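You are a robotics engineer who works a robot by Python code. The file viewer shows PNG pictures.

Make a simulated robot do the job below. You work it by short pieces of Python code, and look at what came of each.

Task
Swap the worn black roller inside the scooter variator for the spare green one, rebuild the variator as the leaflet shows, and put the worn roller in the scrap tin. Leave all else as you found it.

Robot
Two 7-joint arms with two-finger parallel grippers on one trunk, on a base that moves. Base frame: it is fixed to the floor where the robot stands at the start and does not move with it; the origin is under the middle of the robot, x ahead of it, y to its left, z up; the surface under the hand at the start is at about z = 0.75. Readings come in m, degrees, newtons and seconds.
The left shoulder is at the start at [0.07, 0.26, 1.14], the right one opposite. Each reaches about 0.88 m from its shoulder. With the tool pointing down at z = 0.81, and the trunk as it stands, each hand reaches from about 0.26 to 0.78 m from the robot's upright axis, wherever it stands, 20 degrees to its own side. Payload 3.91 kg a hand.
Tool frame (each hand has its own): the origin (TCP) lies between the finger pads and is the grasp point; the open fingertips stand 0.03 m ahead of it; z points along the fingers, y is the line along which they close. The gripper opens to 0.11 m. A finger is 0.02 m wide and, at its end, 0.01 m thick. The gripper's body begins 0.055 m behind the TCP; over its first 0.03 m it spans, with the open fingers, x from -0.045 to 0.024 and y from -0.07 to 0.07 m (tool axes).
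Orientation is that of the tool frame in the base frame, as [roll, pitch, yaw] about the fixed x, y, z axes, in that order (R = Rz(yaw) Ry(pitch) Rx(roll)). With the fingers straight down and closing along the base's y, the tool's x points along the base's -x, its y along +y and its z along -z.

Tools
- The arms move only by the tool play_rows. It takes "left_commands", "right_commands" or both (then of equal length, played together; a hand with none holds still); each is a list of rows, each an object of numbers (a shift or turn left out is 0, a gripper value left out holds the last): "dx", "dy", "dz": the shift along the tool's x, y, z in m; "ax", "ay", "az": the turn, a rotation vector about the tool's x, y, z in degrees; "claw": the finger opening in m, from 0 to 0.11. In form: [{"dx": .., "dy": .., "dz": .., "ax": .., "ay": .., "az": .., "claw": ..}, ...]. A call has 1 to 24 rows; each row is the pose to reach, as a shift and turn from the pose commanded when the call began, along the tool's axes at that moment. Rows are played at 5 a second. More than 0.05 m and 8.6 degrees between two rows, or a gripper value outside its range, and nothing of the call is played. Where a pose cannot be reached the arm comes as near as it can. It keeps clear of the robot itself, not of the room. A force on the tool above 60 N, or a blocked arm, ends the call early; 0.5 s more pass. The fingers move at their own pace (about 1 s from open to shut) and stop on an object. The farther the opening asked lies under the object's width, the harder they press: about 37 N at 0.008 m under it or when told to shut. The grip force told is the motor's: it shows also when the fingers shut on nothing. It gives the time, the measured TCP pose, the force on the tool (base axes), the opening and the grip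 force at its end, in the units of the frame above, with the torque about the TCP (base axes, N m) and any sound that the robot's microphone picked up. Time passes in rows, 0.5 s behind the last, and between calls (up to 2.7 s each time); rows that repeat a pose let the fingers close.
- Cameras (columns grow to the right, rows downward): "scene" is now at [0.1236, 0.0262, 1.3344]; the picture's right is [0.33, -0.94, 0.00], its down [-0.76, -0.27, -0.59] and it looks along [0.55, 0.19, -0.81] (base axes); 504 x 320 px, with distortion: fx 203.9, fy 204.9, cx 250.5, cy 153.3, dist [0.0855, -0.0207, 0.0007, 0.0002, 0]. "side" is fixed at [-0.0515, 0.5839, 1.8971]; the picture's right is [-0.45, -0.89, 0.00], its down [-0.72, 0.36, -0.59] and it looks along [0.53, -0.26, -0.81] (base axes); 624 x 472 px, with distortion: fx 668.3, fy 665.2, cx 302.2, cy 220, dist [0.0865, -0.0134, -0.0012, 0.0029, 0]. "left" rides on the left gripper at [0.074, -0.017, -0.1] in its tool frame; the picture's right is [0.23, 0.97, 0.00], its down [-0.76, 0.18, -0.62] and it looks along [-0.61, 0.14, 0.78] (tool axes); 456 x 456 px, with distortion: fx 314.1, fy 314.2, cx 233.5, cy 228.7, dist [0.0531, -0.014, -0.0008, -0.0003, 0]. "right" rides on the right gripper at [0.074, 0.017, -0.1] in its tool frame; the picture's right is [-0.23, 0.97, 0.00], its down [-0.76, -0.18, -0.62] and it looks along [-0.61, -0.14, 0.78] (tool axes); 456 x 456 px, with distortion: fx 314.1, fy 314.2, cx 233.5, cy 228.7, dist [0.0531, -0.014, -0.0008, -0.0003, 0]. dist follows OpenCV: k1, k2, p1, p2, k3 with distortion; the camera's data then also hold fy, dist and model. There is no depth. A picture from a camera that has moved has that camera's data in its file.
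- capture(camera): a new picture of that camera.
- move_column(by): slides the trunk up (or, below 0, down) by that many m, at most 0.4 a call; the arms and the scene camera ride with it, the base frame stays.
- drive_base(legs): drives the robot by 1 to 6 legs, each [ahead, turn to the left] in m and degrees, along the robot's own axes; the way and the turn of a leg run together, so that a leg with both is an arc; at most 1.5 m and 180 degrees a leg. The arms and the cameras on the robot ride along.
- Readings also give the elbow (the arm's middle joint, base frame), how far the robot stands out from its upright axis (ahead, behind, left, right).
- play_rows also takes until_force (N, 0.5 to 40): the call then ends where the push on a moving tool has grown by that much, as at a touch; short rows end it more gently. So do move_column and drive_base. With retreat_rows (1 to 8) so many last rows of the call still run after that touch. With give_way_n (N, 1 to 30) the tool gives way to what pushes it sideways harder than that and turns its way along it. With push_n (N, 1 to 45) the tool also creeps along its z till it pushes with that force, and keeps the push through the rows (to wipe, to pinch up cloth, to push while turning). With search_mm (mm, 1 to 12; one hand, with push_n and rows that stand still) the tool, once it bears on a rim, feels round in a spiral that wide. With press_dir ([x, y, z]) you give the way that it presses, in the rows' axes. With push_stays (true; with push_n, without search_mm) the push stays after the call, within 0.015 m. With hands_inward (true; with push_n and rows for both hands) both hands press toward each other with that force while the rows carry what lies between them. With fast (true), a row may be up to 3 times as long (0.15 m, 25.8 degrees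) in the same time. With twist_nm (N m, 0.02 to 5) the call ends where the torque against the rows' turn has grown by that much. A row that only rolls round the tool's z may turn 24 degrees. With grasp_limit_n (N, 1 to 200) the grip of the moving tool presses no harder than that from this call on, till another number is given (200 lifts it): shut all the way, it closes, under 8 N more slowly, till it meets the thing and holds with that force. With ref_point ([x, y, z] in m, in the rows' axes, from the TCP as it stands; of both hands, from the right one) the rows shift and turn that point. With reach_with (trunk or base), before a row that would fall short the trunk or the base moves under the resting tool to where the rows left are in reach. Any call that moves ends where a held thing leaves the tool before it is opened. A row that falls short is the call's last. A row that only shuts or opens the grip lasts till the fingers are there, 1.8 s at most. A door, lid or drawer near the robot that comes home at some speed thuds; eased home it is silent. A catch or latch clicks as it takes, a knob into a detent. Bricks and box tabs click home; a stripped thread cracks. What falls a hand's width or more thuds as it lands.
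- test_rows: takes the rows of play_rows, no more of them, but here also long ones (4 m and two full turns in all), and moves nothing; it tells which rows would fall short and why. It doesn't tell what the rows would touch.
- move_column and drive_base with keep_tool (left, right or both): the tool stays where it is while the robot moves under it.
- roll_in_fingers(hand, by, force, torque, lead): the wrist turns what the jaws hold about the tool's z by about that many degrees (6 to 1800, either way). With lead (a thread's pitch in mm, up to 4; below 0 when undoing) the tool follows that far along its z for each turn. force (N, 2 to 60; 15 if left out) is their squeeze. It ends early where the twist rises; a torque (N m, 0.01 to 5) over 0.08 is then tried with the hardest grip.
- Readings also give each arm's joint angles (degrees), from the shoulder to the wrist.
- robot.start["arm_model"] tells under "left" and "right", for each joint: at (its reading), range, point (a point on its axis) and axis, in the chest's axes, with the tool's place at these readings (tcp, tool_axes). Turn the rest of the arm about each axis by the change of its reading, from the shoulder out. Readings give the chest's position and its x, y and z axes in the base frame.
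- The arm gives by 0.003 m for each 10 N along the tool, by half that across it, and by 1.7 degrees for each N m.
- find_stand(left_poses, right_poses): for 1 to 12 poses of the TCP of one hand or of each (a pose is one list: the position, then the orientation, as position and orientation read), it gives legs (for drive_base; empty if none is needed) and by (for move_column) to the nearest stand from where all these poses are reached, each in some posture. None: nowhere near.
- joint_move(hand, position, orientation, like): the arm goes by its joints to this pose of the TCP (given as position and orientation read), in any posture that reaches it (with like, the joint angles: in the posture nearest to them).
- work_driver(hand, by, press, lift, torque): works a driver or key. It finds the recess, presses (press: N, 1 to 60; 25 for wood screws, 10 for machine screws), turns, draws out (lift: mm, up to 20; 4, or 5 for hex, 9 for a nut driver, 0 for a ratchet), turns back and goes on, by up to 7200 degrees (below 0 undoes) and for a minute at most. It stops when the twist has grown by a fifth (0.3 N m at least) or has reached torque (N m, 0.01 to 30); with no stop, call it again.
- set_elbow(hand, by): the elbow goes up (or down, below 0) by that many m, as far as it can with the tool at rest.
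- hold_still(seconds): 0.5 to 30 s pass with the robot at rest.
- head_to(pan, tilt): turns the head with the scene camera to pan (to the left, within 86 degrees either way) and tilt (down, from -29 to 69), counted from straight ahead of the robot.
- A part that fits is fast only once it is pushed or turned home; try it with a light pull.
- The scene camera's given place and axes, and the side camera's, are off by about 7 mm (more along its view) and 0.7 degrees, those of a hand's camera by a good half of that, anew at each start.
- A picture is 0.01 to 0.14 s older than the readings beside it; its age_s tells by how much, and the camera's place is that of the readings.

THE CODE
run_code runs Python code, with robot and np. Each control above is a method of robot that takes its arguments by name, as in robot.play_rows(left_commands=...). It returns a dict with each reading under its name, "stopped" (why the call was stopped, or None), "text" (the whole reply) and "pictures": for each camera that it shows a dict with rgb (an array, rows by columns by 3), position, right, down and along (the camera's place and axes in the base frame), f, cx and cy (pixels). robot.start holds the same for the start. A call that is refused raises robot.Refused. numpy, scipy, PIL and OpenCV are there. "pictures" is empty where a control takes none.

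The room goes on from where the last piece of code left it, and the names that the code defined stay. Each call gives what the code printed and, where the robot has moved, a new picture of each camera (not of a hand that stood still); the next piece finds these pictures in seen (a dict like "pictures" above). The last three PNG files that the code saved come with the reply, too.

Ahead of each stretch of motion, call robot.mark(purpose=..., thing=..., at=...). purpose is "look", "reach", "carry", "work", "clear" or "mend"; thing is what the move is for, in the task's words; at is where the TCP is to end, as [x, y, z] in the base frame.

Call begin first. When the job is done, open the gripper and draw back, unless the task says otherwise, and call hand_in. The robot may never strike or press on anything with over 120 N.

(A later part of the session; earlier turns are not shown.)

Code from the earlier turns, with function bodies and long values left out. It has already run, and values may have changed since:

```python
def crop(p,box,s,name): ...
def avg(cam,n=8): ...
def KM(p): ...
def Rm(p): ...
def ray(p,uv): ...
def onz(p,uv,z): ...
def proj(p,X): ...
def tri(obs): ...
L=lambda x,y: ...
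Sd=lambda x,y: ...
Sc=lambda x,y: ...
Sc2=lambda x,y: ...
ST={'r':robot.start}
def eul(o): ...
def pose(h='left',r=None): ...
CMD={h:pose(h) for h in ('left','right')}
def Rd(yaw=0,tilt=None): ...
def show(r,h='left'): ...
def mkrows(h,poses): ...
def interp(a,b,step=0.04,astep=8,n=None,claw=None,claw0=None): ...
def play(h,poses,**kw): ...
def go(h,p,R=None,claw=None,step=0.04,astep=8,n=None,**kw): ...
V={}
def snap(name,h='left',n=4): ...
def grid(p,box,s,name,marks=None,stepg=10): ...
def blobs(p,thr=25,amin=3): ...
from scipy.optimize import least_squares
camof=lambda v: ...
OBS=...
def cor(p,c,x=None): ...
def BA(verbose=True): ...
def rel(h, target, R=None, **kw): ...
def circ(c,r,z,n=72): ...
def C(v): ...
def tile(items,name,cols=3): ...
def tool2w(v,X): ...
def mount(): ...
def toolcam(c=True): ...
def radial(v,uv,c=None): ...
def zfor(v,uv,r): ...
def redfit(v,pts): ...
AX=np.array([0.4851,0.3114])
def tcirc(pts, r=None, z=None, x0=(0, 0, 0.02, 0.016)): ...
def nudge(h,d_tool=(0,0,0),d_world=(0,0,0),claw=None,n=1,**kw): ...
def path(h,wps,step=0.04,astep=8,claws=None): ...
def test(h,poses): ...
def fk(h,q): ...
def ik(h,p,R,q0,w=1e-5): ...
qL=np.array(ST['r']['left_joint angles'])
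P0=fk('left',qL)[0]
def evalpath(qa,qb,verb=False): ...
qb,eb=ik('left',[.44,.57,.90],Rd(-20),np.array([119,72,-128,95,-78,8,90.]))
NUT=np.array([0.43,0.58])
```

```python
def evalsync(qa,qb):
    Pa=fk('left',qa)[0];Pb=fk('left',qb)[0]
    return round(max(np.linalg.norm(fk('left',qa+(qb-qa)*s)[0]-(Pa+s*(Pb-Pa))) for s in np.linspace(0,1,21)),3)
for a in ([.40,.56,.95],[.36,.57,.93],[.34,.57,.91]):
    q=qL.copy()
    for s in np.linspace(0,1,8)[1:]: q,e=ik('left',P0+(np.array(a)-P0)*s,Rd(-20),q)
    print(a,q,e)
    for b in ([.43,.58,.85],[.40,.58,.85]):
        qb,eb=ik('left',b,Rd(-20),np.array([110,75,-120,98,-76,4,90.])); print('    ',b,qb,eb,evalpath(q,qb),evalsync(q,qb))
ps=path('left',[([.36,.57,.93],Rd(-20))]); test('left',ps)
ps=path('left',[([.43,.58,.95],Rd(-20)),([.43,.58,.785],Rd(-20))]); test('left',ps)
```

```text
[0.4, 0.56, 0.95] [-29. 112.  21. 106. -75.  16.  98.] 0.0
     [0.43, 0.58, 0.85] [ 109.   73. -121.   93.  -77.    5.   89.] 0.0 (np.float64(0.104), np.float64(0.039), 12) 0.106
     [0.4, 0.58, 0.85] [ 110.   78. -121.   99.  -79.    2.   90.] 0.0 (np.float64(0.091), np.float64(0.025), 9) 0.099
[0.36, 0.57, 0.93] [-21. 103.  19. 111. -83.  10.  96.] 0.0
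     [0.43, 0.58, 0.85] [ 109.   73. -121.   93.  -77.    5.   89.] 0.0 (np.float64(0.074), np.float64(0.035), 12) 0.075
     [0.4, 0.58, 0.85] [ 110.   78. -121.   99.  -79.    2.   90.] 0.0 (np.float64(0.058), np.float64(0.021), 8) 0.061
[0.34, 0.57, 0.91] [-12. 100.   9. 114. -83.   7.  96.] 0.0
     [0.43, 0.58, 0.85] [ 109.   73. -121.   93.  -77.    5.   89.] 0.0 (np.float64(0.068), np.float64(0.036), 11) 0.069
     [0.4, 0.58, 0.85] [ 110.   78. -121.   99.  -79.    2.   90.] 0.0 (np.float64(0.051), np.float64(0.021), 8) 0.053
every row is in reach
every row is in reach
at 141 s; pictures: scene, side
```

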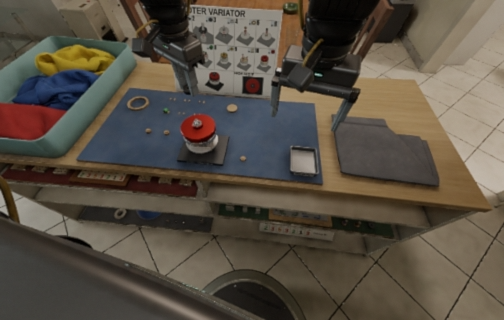

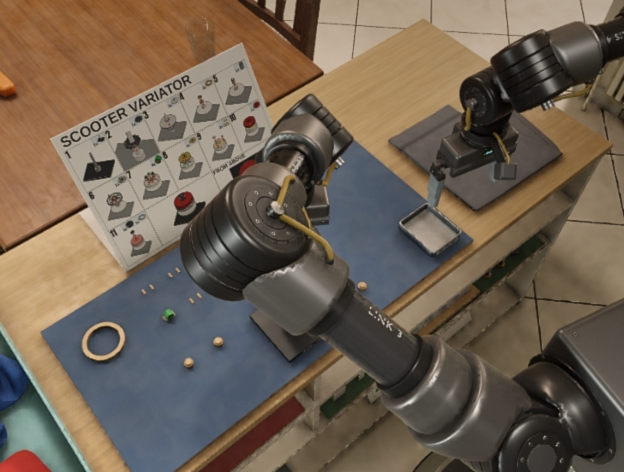

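```python
NUT=np.array([0.41,0.585])
robot.mark(purpose='carry',thing='variator nut',at=[*NUT,0.79])
r=go('left',[.385,.565,.94],Rd(-20),step=0.04)
p=snap('v8'); print([b for b in blobs(p) if b[1]>12])
q=np.array(r['left_joint angles'])
qb,eb=ik('left',[*NUT,.855],Rd(-20),np.array([112,76,-123,98,-76,4,90.])); print(qb,eb,evalpath(q,qb))
try:
    r=robot.joint_move(hand='left',position=[*NUT,0.855],orientation=[180,0,160],like=[float(x) for x in qb]); ST['r']=r; CMD['left']=(np.array([*NUT,.855]),Rd(-20)); print(r['text'])
    p=snap('v9'); print([b for b in blobs(p) if b[1]>12])
except robot.Refused as e: print('refused',e)
```

```text
t 142.8 stop None | left [0.3818, 0.5662, 0.9401] [179.9, -0.1, 160.2] F [0.5, -0.2, -0.4] T [0.02, 0.01, -0.01] gap 0.0292 grip 36.5 J [-21.4, 113.7, 9.4, 109.2, -69.8, 16.2, 98.7]
[([5.6, 28.7], 759, [14, 68]), ([138.1, 5.6], 407, [42, 16]), ([174.7, 5.7], 492, [48, 16]), ([66.8, 70.7], 16, [6, 4]), ([33.8, 82.4], 45, [11, 12]), ([44.1, 80.9], 19, [10, 5]), ([21.1, 86.0], 38, [11, 7]), ([9.6, 93.4], 120, [24, 11]), ([231.5, 195.4], 2020, [57, 55]), ([16.9, 242.2], 896, [42, 40]), ([62.6, 246.5], 705, [62, 29]), ([344.2, 265.4], 457, [39, 41]), ([234.7, 273.7], 19, [5, 6])]
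[ 113.   76. -123.   96.  -78.    4.   89.] 0.0 (np.float64(0.097), np.float64(0.038), 11)
t: 147.7
left_position: [0.4099, 0.5855, 0.8547]
left_orientation: [179.8, 0.1, 159.9]
left_wrist_force: [0.1, 0.4, -0.5]
left_torque: [-0.01, -0.02, -0.01]
left_finger_gap: 0.0292
left_grip_force: 36.1
left_joint angles: [108.7, 76.8, -119.3, 96.4, -78.3, 2.7, 88.7]
left_elbow: [0.1823, 0.6251, 1.1656]
right_position: [0.4564, 0.0255, 1.0535]
right_orientation: [180.0, -0.1, 180.0]
right_wrist_force: [-0.8, 0.0, -0.1]
right_torque: [-0.01, 0.01, 0.01]
right_finger_gap: 0.1099
right_grip_force: 0.1
right_joint angles: [122.6, -3.0, -100.5, 93.9, -75.3, 31.6, -172.0]
right_elbow: [0.3903, -0.2093, 1.3441]
trunk travel left (down, up): [-0.649, 0.291]
robot x, y, heading: [-0.0034, -0.0011, -0.0]
stands out: [0.503, 0.284, 0.69, 0.323]
chest position: [-0.0002, -0.0004, 1.1451]
chest axes: [[1.0, 0.0, -0.0001], [0.0, 1.0, -0.0004], [0.0001, 0.0004, 1.0]]
head pan, tilt: [19.4, 54.1]
[([231.6, 195.4], 2030, [57, 55]), ([110.6, 264.1], 191, [21, 13]), ([354.0, 298.9], 274, [37, 18])]
at 148 s; pictures: scene, left, side
```

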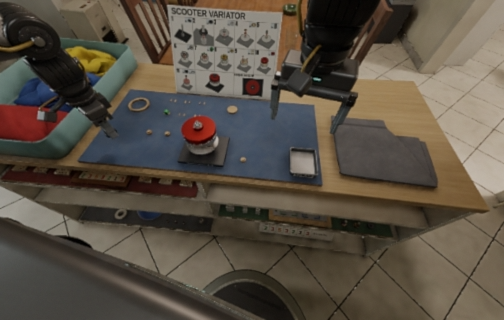

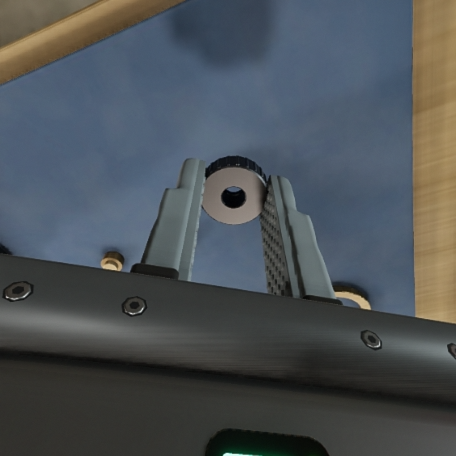

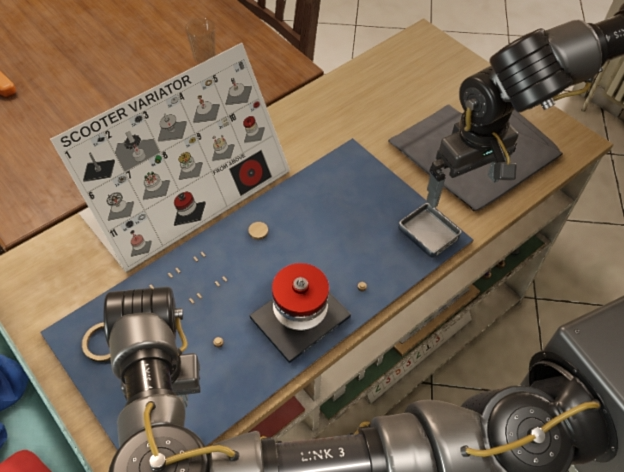

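```python
S2={'side':avg('side')}
r=go('left',[*NUT,0.803],step=0.026)
r=go('left',[*NUT,0.778],step=0.003,until_force=3)
print(r['text'])
```

```text
t 148.6 stop None | left [0.4108, 0.5871, 0.8037] [179.9, 0.1, 159.9] F [0.1, 0.1, -0.7] T [0.02, -0.02, -0.02] gap 0.0292 grip 36.1 J [100.5, 75.5, -120.6, 93.7, -69.2, 1.1, 87.7]
t 149.9 stop stopped in row 4 (left hand): the force on the tool changed by as much as was asked; the commanded pose now lies on the row's line, as far along as the tool got | left [0.4104, 0.585, 0.7966] [179.8, 0.0, 160.0] F [0.4, -0.1, -1.4] T [0.0, -0.01, -0.01] gap 0.0292 grip 35.9 J [99.3, 75.2, -120.5, 93.7, -68.2, 0.8, 88.0]
t: 149.9
left_position: [0.4104, 0.585, 0.7966]
left_orientation: [179.8, 0.0, 160.0]
left_wrist_force: [0.4, -0.1, -1.4]
left_torque: [0.0, -0.01, -0.01]
left_finger_gap: 0.0292
left_grip_force: 35.9
left_joint angles: [99.3, 75.2, -120.5, 93.7, -68.2, 0.8, 88.0]
left_elbow: [0.1975, 0.6208, 1.1493]
right_position: [0.4564, 0.0254, 1.0536]
right_orientation: [180.0, -0.1, 180.0]
right_wrist_force: [0.9, 0.3, -0.1]
right_torque: [-0.01, 0.01, -0.01]
right_finger_gap: 0.1099
right_grip_force: 0.1
right_joint angles: [122.6, -3.0, -100.5, 93.9, -75.3, 31.6, -172.1]
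right_elbow: [0.3903, -0.2093, 1.3441]
left joints allow a turn about the tool's z of: [260.0, -80.0]
trunk travel left (down, up): [-0.655, 0.285]
robot x, y, heading: [-0.0034, -0.0011, -0.0]
stands out: [0.503, 0.284, 0.687, 0.323]
chest position: [-0.0002, -0.0005, 1.145]
chest axes: [[1.0, 0.0, 0.0], [0.0, 1.0, -0.0003], [0.0, 0.0003, 1.0]]
head pan, tilt: [19.4, 54.1]
stopped in row 4 (left hand): the force on the tool changed by as much as was asked; the commanded pose now lies on the row's line, as far along as the tool got
at 150 s; pictures: scene, left, side
```

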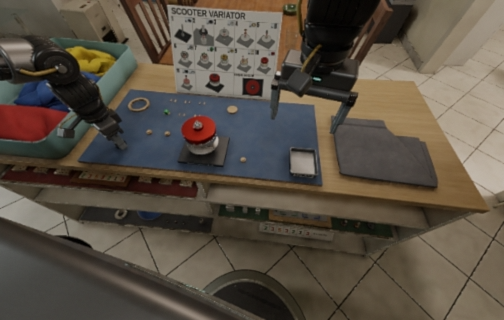

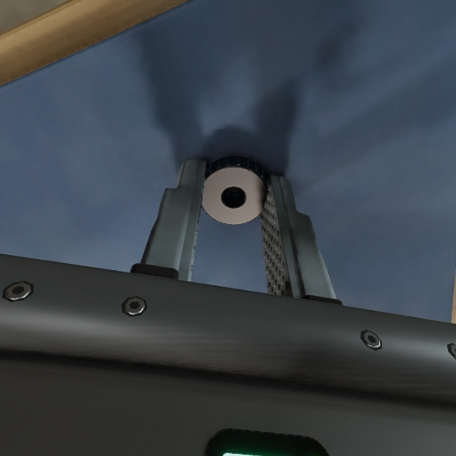

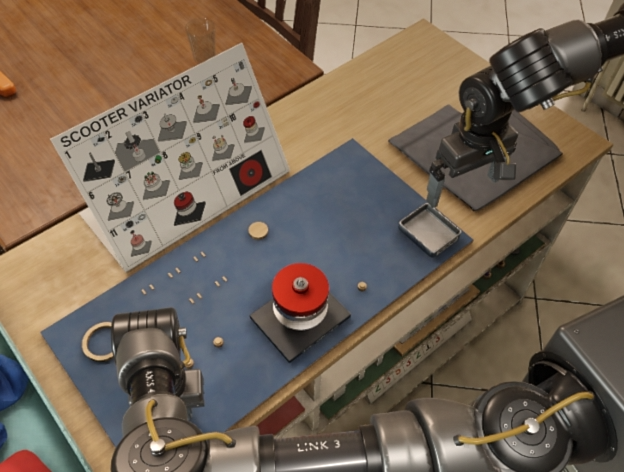

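```python
p=snap('v10'); grid(p,(150,90,320,240),7,'a.png')
tile([(V['s0'],(415,50,445,80),14),(V['s0'],(340,270,370,300),14),(S2['side'],(28,316,58,346),14),(S2['side'],(338,125,368,155),14),(S2['side'],(458,225,488,255),14),(V['right'],(140,105,170,135),14)],'b.png')
r=robot.hold_still(seconds=1); print(r['left_mean force'] if 'left_mean force' in r else r['text'])
```

```text
[0.07, -0.13, 0.13]
at 151 s; pictures: scene, side, a.png, b.png
```

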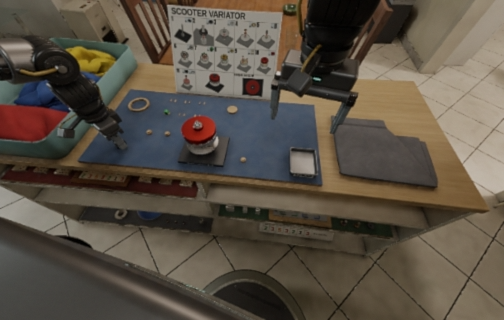

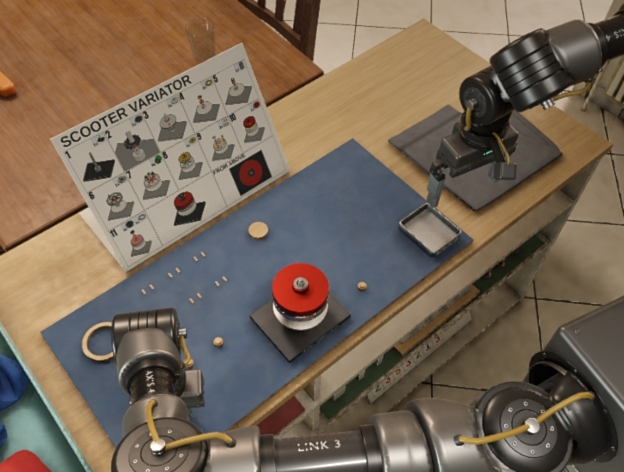

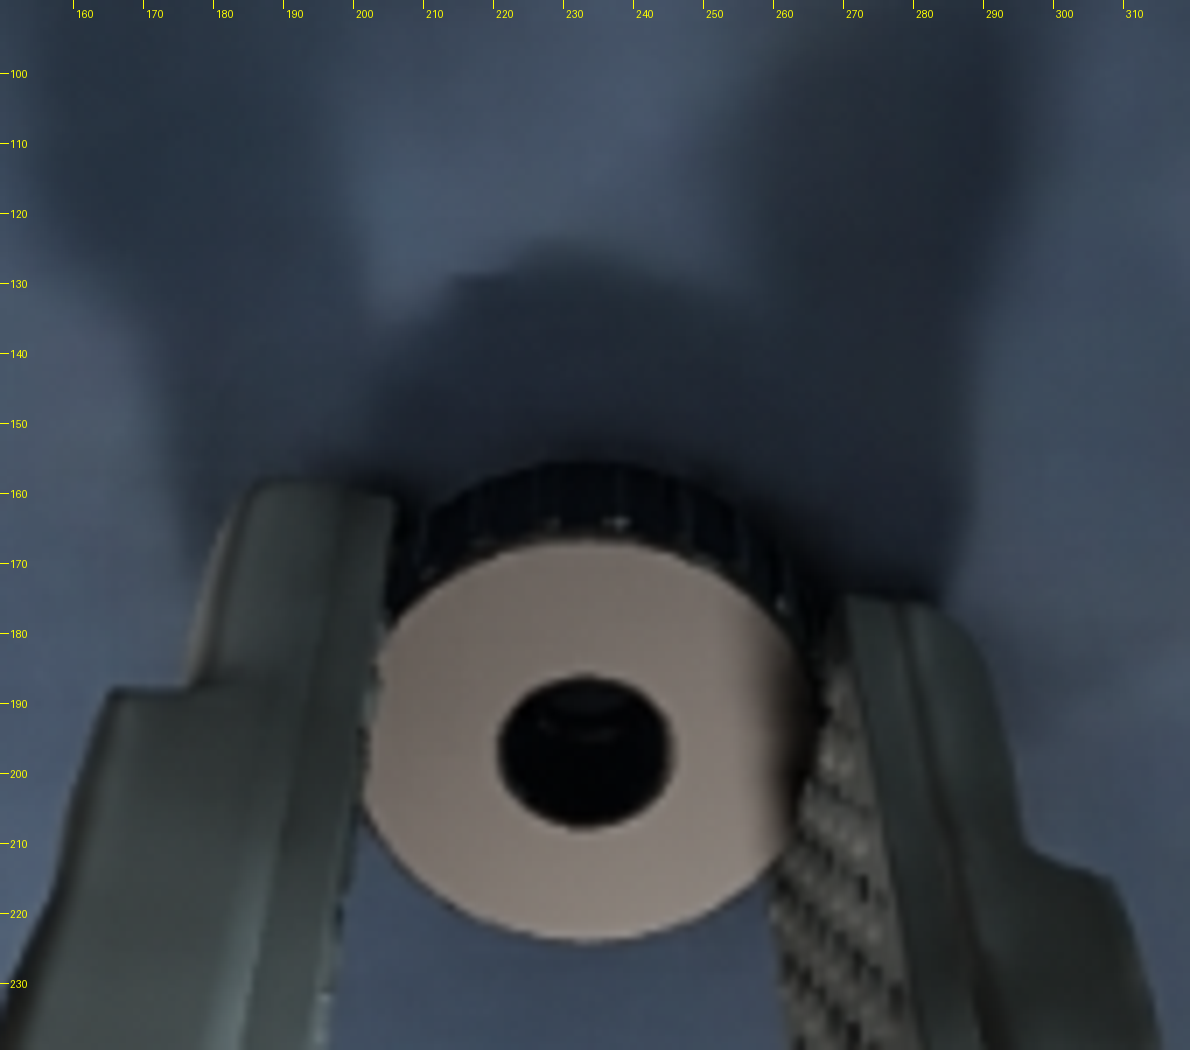

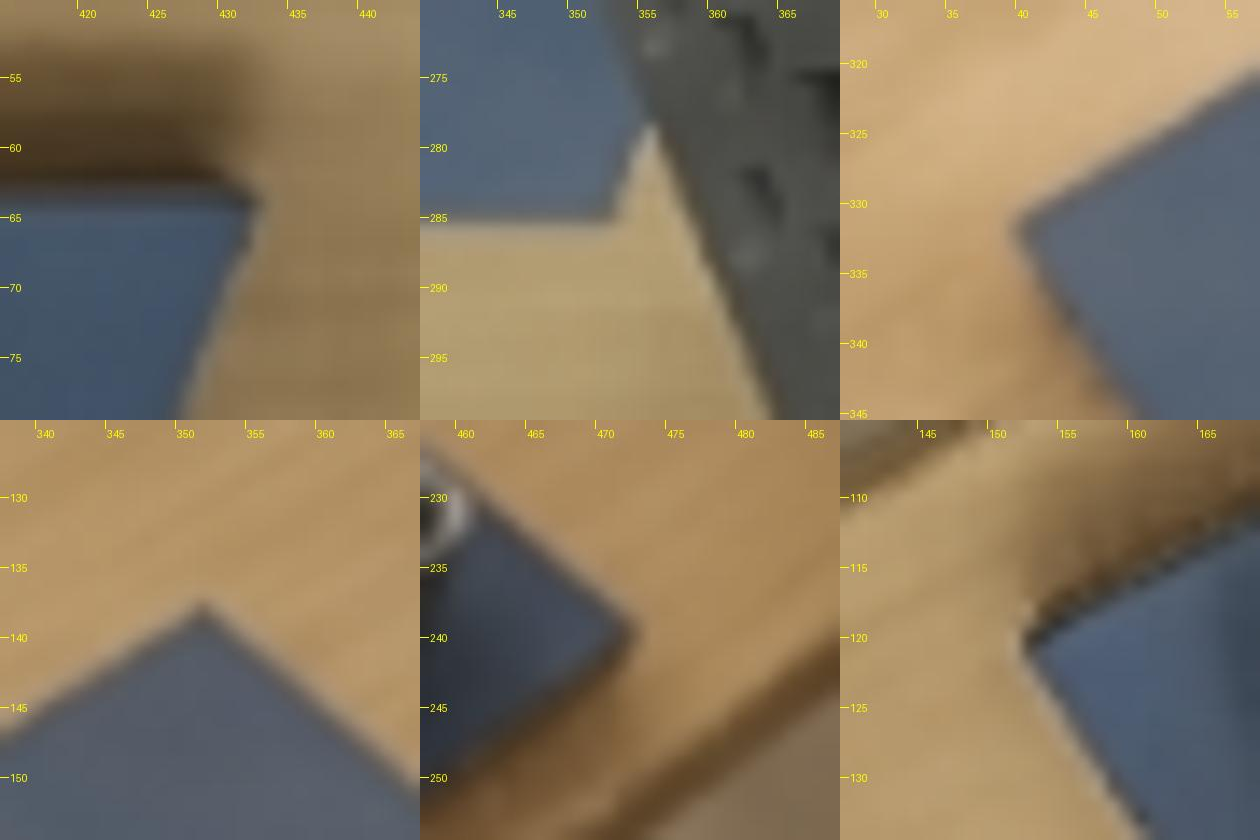

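```python
OBS['s0']['matFL']=(353,285.3); OBS['side']['matFL']=(39.5,331.3)
OBS['v7']={'pegR':(90.7,79.9),'pegM':(388.4,56.2),'a1':(315,173.1),'a2':(329,168.4),'a3':(364.8,158.1),'a4':(380,152.9),'b1':(324.8,218),'b2':(337.6,214.8),'b3':(369.8,206),'b4':(383.6,202.4),'b5':(418.5,193.1),'b6':(433.2,189.1)}
for v in ('v5','v6'): print(v,[b for b in blobs(V[v]) if 12<b[1]<500 and b[2][0]<30 and b[2][1]<30])
print([b for b in blobs(S2['side']) if 220<b[0][1]<350 and 140<b[0][0]<270])
BA()
```

```text
v5 [([253.8, 52.0], 27, [24, 6]), ([176.2, 70.1], 24, [12, 12]), ([300.3, 81.5], 13, [10, 11]), ([64.6, 99.8], 360, [22, 22]), ([318.5, 110.3], 22, [6, 14]), ([414.9, 130.1], 314, [23, 19]), ([253.6, 157.0], 21, [11, 14]), ([177.4, 180.7], 19, [5, 16]), ([291.0, 190.8], 51, [17, 29]), ([427.1, 216.8], 44, [7, 9]), ([385.8, 222.9], 35, [5, 9]), ([368.8, 225.3], 37, [5, 8]), ([329.1, 231.2], 30, [5, 8]), ([431.5, 264.3], 33, [6, 8]), ([416.1, 265.9], 29, [5, 7]), ([364.3, 272.4], 28, [5, 8]), ([379.3, 270.6], 25, [5, 7]), ([353.0, 302.1], 36, [18, 4])]
v6 [([446.5, 57.8], 344, [21, 24]), ([98.5, 85.2], 319, [20, 21]), ([427.2, 167.2], 54, [6, 11]), ([409.0, 172.5], 48, [5, 10]), ([366.7, 184.7], 41, [6, 10]), ([350.1, 189.2], 39, [5, 9]), ([426.5, 221.4], 31, [4, 8]), ([409.5, 225.3], 37, [6, 8]), ([372.5, 234.6], 27, [4, 8]), ([357.5, 238.0], 26, [4, 7]), ([254.4, 251.1], 417, [22, 24]), ([335.3, 271.0], 43, [16, 6]), ([445.9, 286.3], 398, [21, 29]), ([258.5, 288.6], 51, [18, 6])]
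[([257.8, 229.3], 286, [21, 18]), ([202.5, 254.0], 14, [4, 5]), ([195.4, 258.5], 13, [4, 4]), ([177.5, 270.1], 15, [4, 5]), ([169.9, 274.8], 17, [5, 5]), ([224.1, 278.4], 15, [5, 4]), ([216.9, 283.3], 15, [5, 5]), ([151.0, 286.5], 18, [5, 4]), ([198.8, 295.3], 21, [5, 6]), ([158.5, 298.2], 101, [15, 8]), ([168.7, 299.0], 21, [3, 11]), ([191.2, 300.3], 19, [5, 6]), ([177.6, 311.9], 51, [8, 7]), ([167.2, 312.8], 4, [2, 3]), ([181.8, 336.7], 180, [11, 35]), ([217.9, 341.0], 78, [11, 9])]
left [-0.0003 -0.0008 -0.0036  0.0029 -0.003   0.0085] [0.0005 0.0021 0.003  0.0032 0.0023 0.0023]
side [ 0.0009 -0.0015  0.0032  0.0016  0.0052  0.0014] [0.0043 0.0043 0.0041 0.0036 0.0035 0.0035]
scene [ 0.0014 -0.0056  0.0129 -0.0021  0.0104  0.002 ] [0.0034 0.0041 0.0052 0.0053 0.0048 0.0042]
right [ 0.0009 -0.0031 -0.0017  0.0038  0.0017 -0.0005] [0.0024 0.003  0.0033 0.0062 0.0048 0.0049]
a1 [0.6281 0.4072 0.7632] [0.0019 0.001  0.0045]
a2 [0.6242 0.4243 0.7629] [0.0018 0.001  0.0045]
a3 [0.6152 0.4658 0.7636] [0.002  0.0012 0.0046]
a4 [0.6111 0.4828 0.7636] [0.0016 0.001  0.0043]
b1 [0.7005 0.4232 0.7638] [0.0024 0.0011 0.0046]
b2 [0.6977 0.4408 0.763 ] [0.0023 0.0012 0.0045]
b3 [0.6878 0.4821 0.7638] [0.002  0.0011 0.0044]
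b4 [0.6844 0.4993 0.7635] [0.0019 0.0012 0.0044]
b5 [0.6748 0.5406 0.7641] [0.0018 0.0013 0.0043]
b6 [0.6716 0.5577 0.7636] [0.0018 0.0013 0.0043]
disc [0.7036 0.2998 0.7676] [0.0026 0.0009 0.0047]
matFL [0.6778 0.755  0.7614] [0.0026 0.002  0.0051]
nut [0.4851 0.3117 0.9033] [0.0003 0.0003 0.0034]
pFL [0.5271 0.3974 0.774 ] [0.0012 0.0008 0.0042]
pNL [0.4124 0.372  0.7719] [0.0007 0.0007 0.0038]
pNR [0.4451 0.2265 0.7712] [0.0008 0.0008 0.004 ]
pegL [0.4928 0.5341 0.7687] [0.001  0.001  0.0039]
pegM [0.5064 0.4707 0.7696] [0.001  0.0009 0.0039]
pegR [0.4908 0.1754 0.7693] [0.0006 0.001  0.0039]
ring [0.6021 0.6569 0.7676] [0.0022 0.0016 0.0048]
s0 {'pegM': [-0.0, -0.4], 'pegL': [-0.0, -0.3], 'disc': [-0.0, -0.1], 'ring': [0.1, 0.2], 'a1': [0.0, -0.1], 'a2': [-0.0, 0.0], 'a3': [0.1, 0.2], 'a4': [-0.0, 0.0], 'b1': [-0.0, -0.1], 'b2': [-0.1, -0.3], 'b3': [-0.1, -0.3], 'b4': [-0.1, -0.2], 'b5': [0.1, -0.1], 'b6': [0.0, -0.1], 'pNR': [-0.2, 0.1], 'pNL': [0.1, 0.1], 'pFL': [0.1, 0.3], 'matFL': [-0.0, 0.0]}
v1 {'pegR': [-0.1, -0.2], 'pegM': [0.4, 0.0], 'pegL': [0.1, 0.1], 'disc': [0.0, 0.2], 'a1': [0.3, 0.1], 'a2': [0.2, -0.2], 'b1': [0.2, -0.1], 'b2': [0.1, 0.0], 'pNR': [0.2, 0.1], 'pNL': [-0.1, -0.1], 'pFL': [-0.1, -0.2], 'nut': [0.1, -0.1]}
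side {'pegR': [-0.3, -0.0], 'pegM': [-0.1, -0.2], 'pegL': [-0.1, -0.2], 'ring': [0.1, 0.1], 'b6': [0.1, 0.1], 'b5': [0.1, -0.1], 'b4': [-0.0, 0.0], 'b3': [0.0, -0.0], 'a4': [0.1, 0.1], 'pNR': [0.2, 0.3], 'nut': [0.1, -0.1], 'matFL': [-0.0, 0.0]}
scene {'pegR': [-0.2, -0.2], 'pegM': [-0.0, 0.0], 'pegL': [0.1, 0.1], 'disc': [-0.1, 0.2], 'ring': [0.2, 0.1], 'nut': [0.2, -0.3], 'pNR': [0.0, 0.1], 'pNL': [-0.1, -0.1], 'b6': [-0.1, -0.1], 'b5': [0.0, -0.1], 'b4': [0.0, -0.0], 'b3': [0.0, 0.1], 'b2': [0.0, 0.0], 'b1': [-0.1, 0.1]}
right {'pegR': [0.0, -0.1]}
v2 {'pegR': [-0.0, -1.5], 'nut': [0.0, -0.0]}
v7 {'pegR': [-0.6, 0.6], 'pegM': [-0.2, 0.2], 'a1': [-0.3, 0.1], 'a2': [-0.1, 0.2], 'a3': [-0.1, -0.1], 'a4': [0.0, 0.1], 'b1': [-0.2, 0.3], 'b2': [0.0, 0.2], 'b3': [0.1, 0.2], 'b4': [0.1, 0.1], 'b5': [0.0, 0.1], 'b6': [-0.0, 0.1]}
at 151 s; pictures: none, as the robot has not moved
```

```python
tc=toolcam()
NUTPOSE=pose('left')
def cfit(v,pts,c=None,r=None,z=None,x0=None):
    q=C(v)
    x0=x0 if x0 is not None else [*AX,.885,.013]
    def f(x):
        cc=x[:2] if c is None else np.array(c); zz=x[2] if z is None else z; rr=x[3] if r is None else r
        return [np.linalg.norm(onz(q,u,zz)[:2]-cc)-rr for u in pts]+list(1e-5*(x-np.array(x0)))
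    s=least_squares(f,x0,x_scale=.001); return s.x,np.round(s.fun[:-4]*1000,2)
W=[(264,77),(263,125),(241.5,102),(287.3,98),(250,84),(281,83),(247,118),(280,116)]
H=[(265,71.5),(262,128),(291,96),(238,103)]
TIP=[(266,102),(265.5,119),(256.5,110),(275.5,109.5)]
HOLE=[(264.5,89.5),(251.8,103),(276.6,101)]
for n,P_ in (('washer',W),('hub',H),('tip',TIP),('hole',HOLE)): print(n,cfit('v6',P_,c=AX))
print('cover',cfit('v6',[(175.5,82),(266,173.7),(200,150),(320,149),(355,75)],c=AX))
tile([(V['v7'],(190,58,250,122),9),(V['v6'],(80,65,120,105),14),(V['v5'],(395,110,435,150),14),(V['v8'],(0,215,90,270),6)],'a.png',cols=2)
crop(S2['side'],(255,250,345,340),12,'b.png')
```

```text
washer (array([0.4851, 0.3114, 0.8891, 0.0123]), array([ 0.16, -0.01, -0.53,  0.68, -0.49,  0.63, -0.35, -0.09]))
hub (array([0.4851, 0.3114, 0.8879, 0.0145]), array([ 0.24, -0.05,  0.64, -0.83]))
tip (array([0.4851, 0.3114, 0.9031, 0.0045]), array([-0.23, -0.4 , -0.12,  0.75]))
hole (array([0.4851, 0.3114, 0.8911, 0.0068]), array([ 0.21, -0.5 ,  0.29]))
cover (array([0.4851, 0.3114, 0.8787, 0.0495]), array([-0.76, -0.48, -0.25,  0.12,  1.37]))
at 151 s; pictures: a.png, b.png
```

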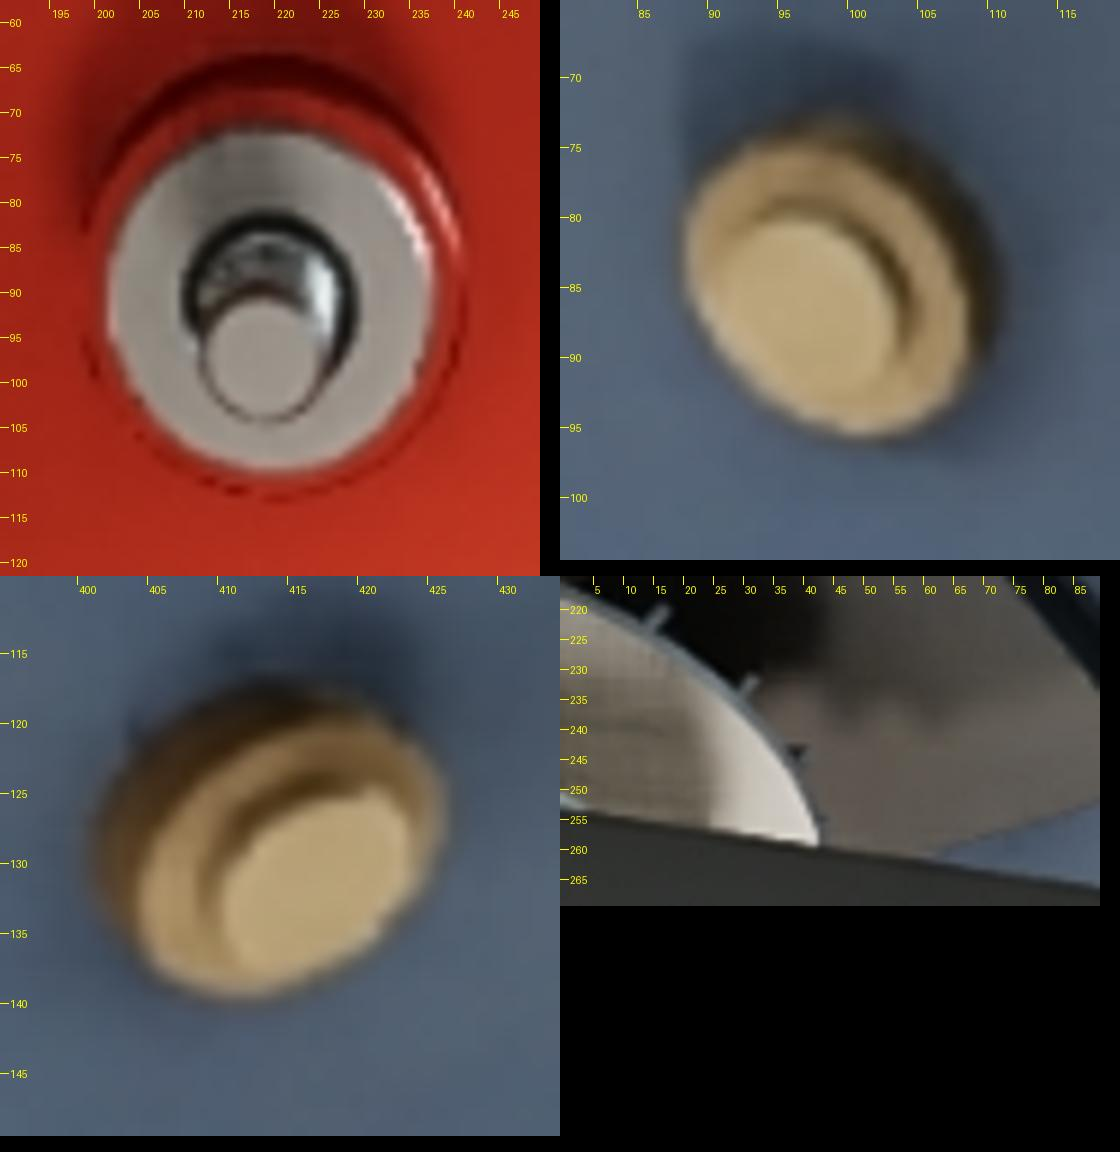

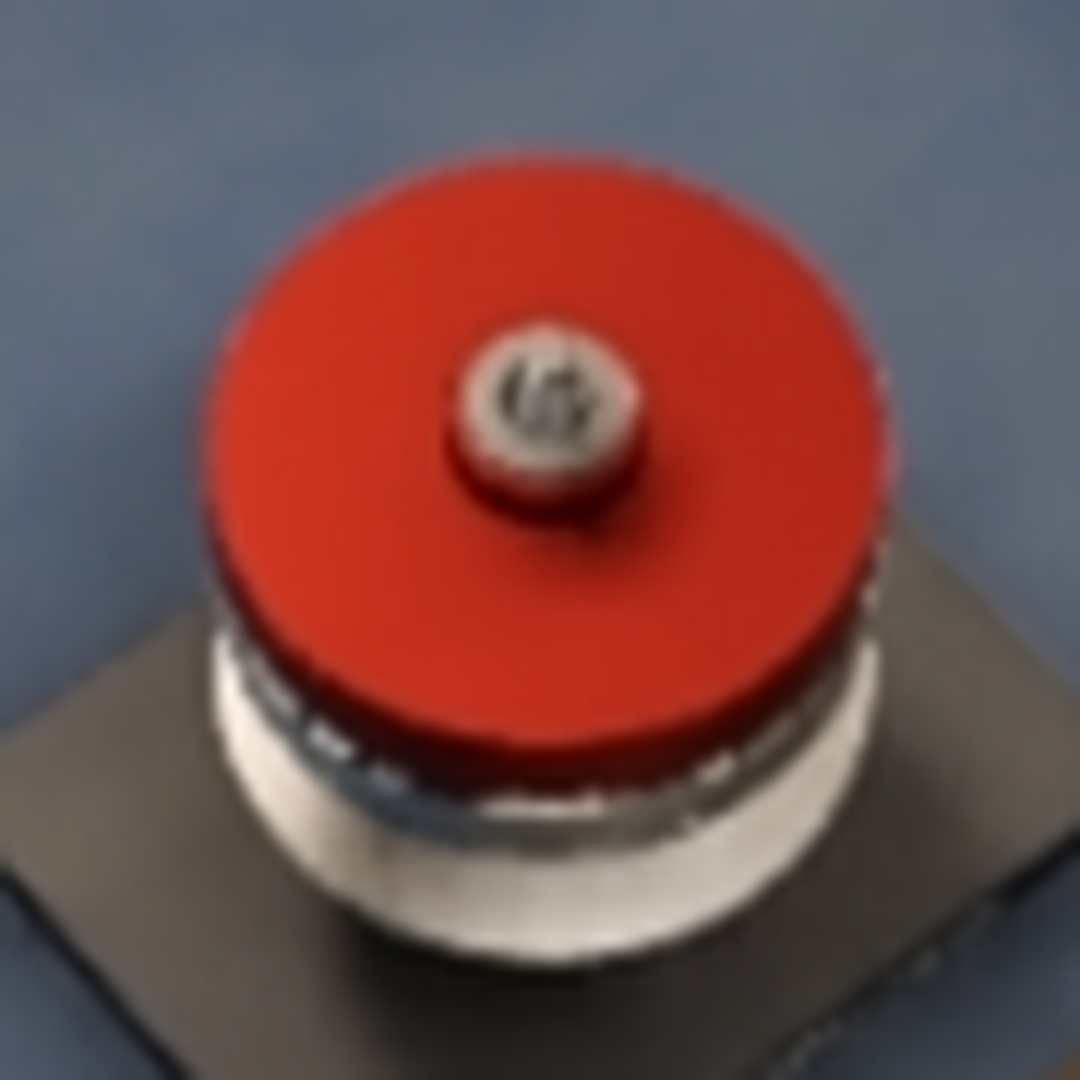

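```python
CMD['left']=(np.array([*NUT,0.7966]),Rd(-20))
robot.mark(purpose='clear',thing='variator nut',at=[*NUT,0.83])
p0=CMD['left'][0]
r=play('left',[(p0,Rd(-20),0.046),(p0+[0,0,.004],Rd(-20),0.046),(p0+[0,0,.018],Rd(-20),0.046),(p0+[0,0,.04],Rd(-20),0.046)])
p=snap('nutdown')
robot.mark(purpose='reach',thing='variator washer',at=[*AX,0.918])
ps=path('left',[([.425,.55,.895],Rd(-20),.046),([.455,.45,.955],Rd(-20),.0245),([.48,.335,.958],Rd(-20)),([*AX,.95],Rd(-20)),([*AX,.94],Rd(-20))])
r=play('left',ps)
p=snap('w1'); grid(p,(170,110,300,220),9,'a.png',marks=np.r_[proj(C('w1'),circ(AX,.012,.8895)),proj(C('w1'),circ(AX,.0045,.9031,24))])
```

```text
t 152.5 stop None | left [0.41, 0.585, 0.8381] [-180.0, 0.0, 160.0] F [-1.2, 0.5, 0.7] T [0.0, 0.01, 0.03] gap 0.0459 grip 0.2 J [104.3, 76.5, -117.4, 95.5, -76.2, 2.0, 88.4]
t 155.2 stop None | left [0.4842, 0.3156, 0.9423] [-179.9, -0.1, 160.0] F [0.0, -0.3, -0.6] T [0.0, 0.0, 0.01] gap 0.0248 grip 0.1 J [117.6, 42.2, -120.5, 113.6, -71.8, 14.1, 138.2]
at 155 s; pictures: scene, left, side, a.png
```

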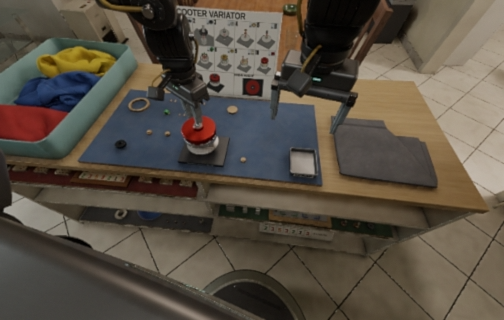

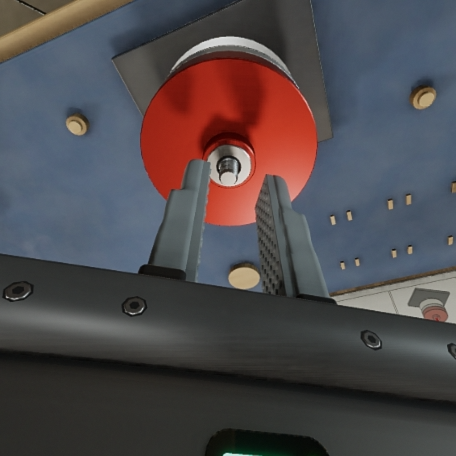

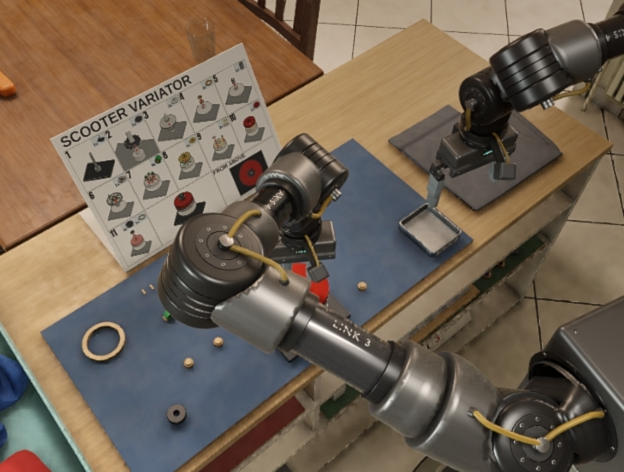

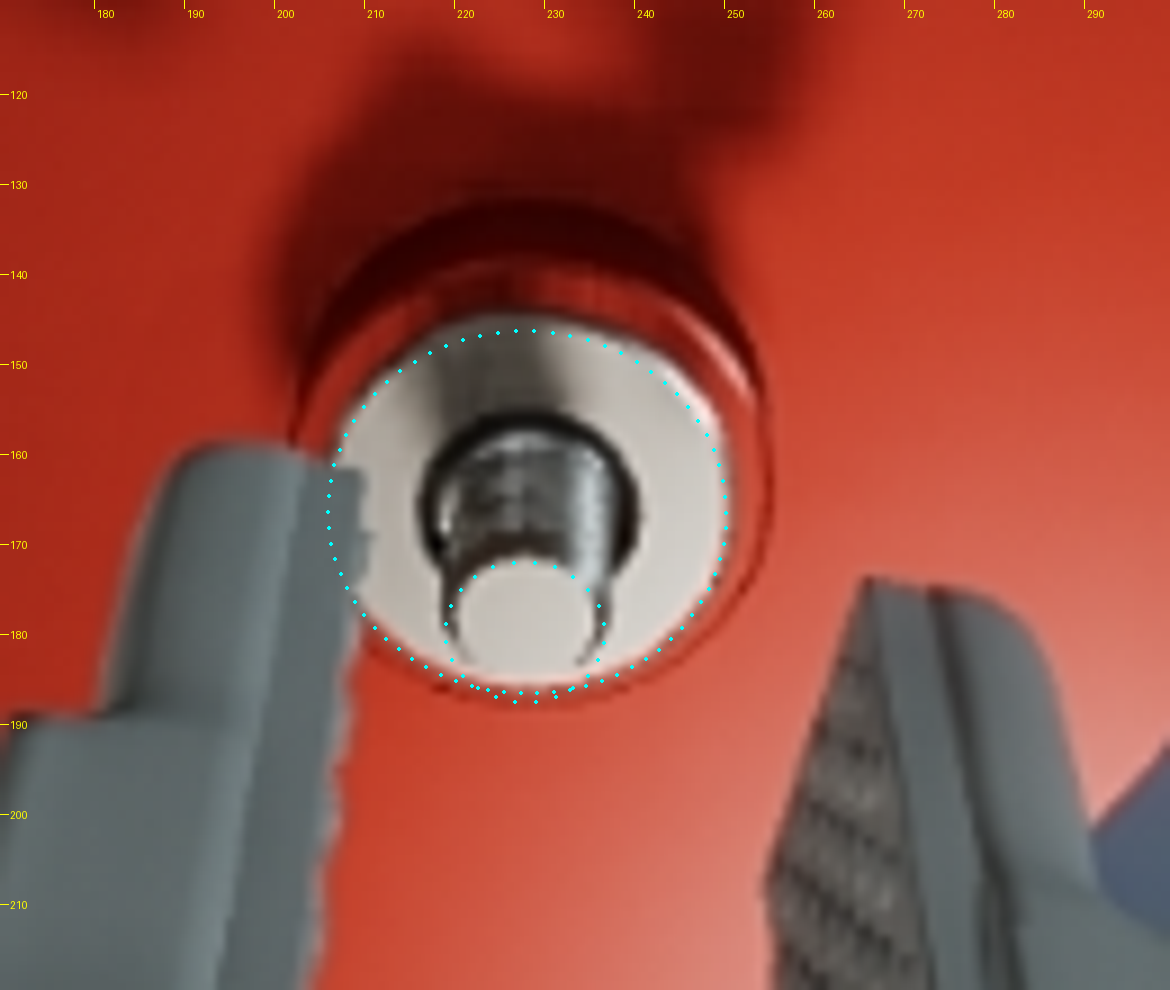

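```python
r=robot.capture(camera='left'); print(r['text'])
def edgefit(p,q,c,r,z,search=4,n=72,ang=None,sign=None):
    # refine points on a level circle by the strongest radial gradient
    from scipy.ndimage import map_coordinates,gaussian_filter
    im=gaussian_filter(p['rgb'].astype(float),(.6,.6,0)); X=circ(c,r,z,n); uv=proj(q,X); cc=proj(q,[[c[0],c[1],z]])[0]; out=[]
    for i,u in enumerate(uv):
        t=uv[(i+1)%n]-uv[i-1]; nrm=np.array([t[1],-t[0]]);nrm/=np.linalg.norm(nrm)
        if nrm@(u-cc)<0:nrm=-nrm
        s=np.arange(-search,search+.01,.1); P_=u+np.outer(s,nrm)
        g=np.stack([map_coordinates(im[...,k],P_[:,::-1].T,order=3,mode='nearest',prefilter=False) for k in range(3)],1)
        d=np.linalg.norm(np.gradient(g,axis=0),axis=1); j=np.argmax(d); out.append(P_[j])
    return np.array(out)
Wp=[(228,144.6),(250.6,166),(228,186.3),(211.5,151.5),(245,151.5),(243.5,180),(213,180)]
print(tcirc(Wp,z=.9423-.8895)); print(tcirc(Wp,r=.0123,x0=(0,0,.05,.012)))
print('tip',onz(tc,(227.7,179),.9423-.9031))
print(cfit('w1',Wp,z=.8895))
```

```text
taken
(array([-0.0021, -0.003 ,  0.    ,  0.0122]), array([ 0.0001, -0.0001,  0.0003, -0.0001,  0.0001, -0.0002, -0.0001]))
(array([-0.0025, -0.0029,  0.0536,  0.    ]), array([ 0.0001, -0.0001,  0.0003, -0.0001,  0.0001, -0.0002, -0.0001]))
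tip [-0.0024 -0.003   0.0392]
(array([0.4844, 0.3116, 0.885 , 0.0122]), array([ 0.06, -0.05,  0.32, -0.07,  0.09, -0.21, -0.14]))
at 155 s; pictures: none, as the robot has not moved
```

```python
def sync(h='left'):
    # take the measured place as the commanded one (rows are relative)
    CMD[h]=(pose(h)[0],CMD[h][1])
sync()
r=nudge('left',(-0.0022,-0.003,0.0165),n=3)
p=snap('w2'); grid(p,(180,130,290,230),10,'a.png',marks=proj(tc,circ((0,0),.0122,r['left_position'][2]-.8895)))
```

```text
t 156.3 stop None | left [0.4857, 0.3084, 0.9249] [-179.9, 0.0, 160.0] F [-0.5, 0.0, -0.8] T [-0.01, 0.0, 0.03] gap 0.0248 grip 0.0 J [116.0, 41.2, -121.9, 113.6, -69.4, 12.3, 139.2]
at 156 s; pictures: scene, left, side, a.png
```

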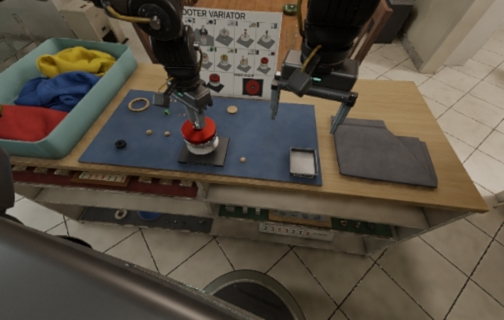

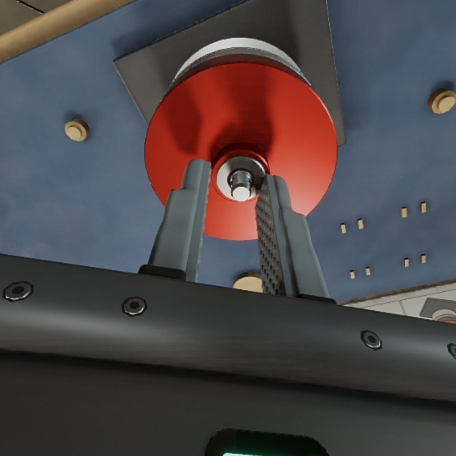

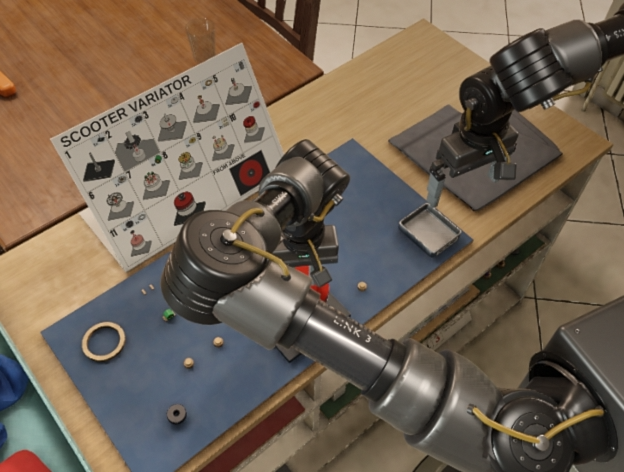

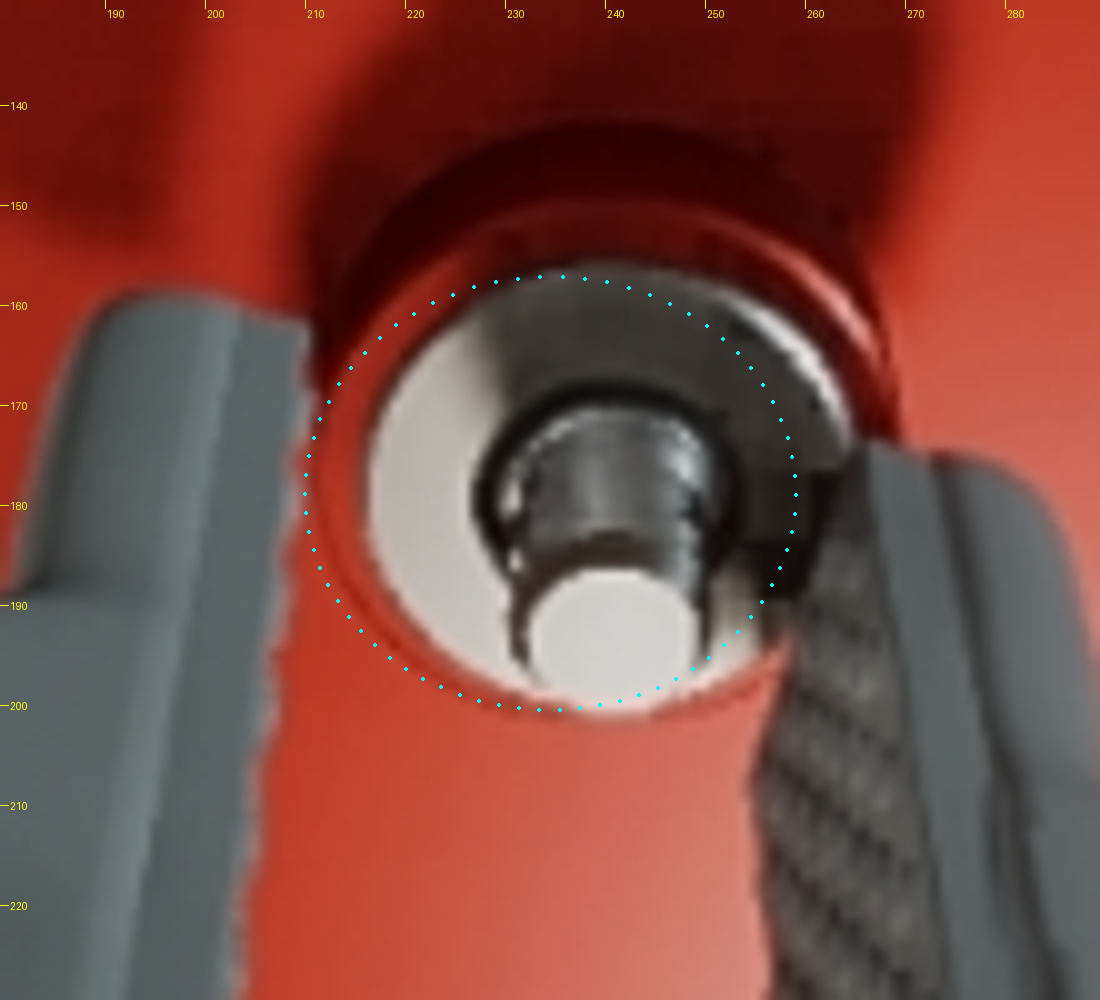

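```python
CMD['left']=(np.array([0.4861,0.3078,0.9235]),Rd(-20))
print(tcirc([(240,155.7),(216,178),(222,163),(258,163),(224,194)],r=.0122,z=.0354))
t=np.array([0.4857,0.3112,0.9222])
r=play('left',[(t,Rd(-20),None)]*2)
p=snap('w3'); grid(p,(180,130,290,230),10,'a.png',marks=proj(tc,circ((0,0),.0122,r['left_position'][2]-.8895)))
```

```text
(array([ 0.0013,  0.0026, -0.    ,  0.    ]), array([ 0.0001, -0.0002,  0.0001, -0.0002, -0.0001]))
t 156.9 stop None | left [0.4847, 0.3114, 0.9243] [-180.0, 0.0, 159.8] F [0.3, 1.1, -0.3] T [0.03, -0.01, -0.01] gap 0.0248 grip 0.0 J [116.0, 41.6, -122.1, 113.5, -69.5, 12.1, 138.6]
at 157 s; pictures: scene, left, side, a.png
```

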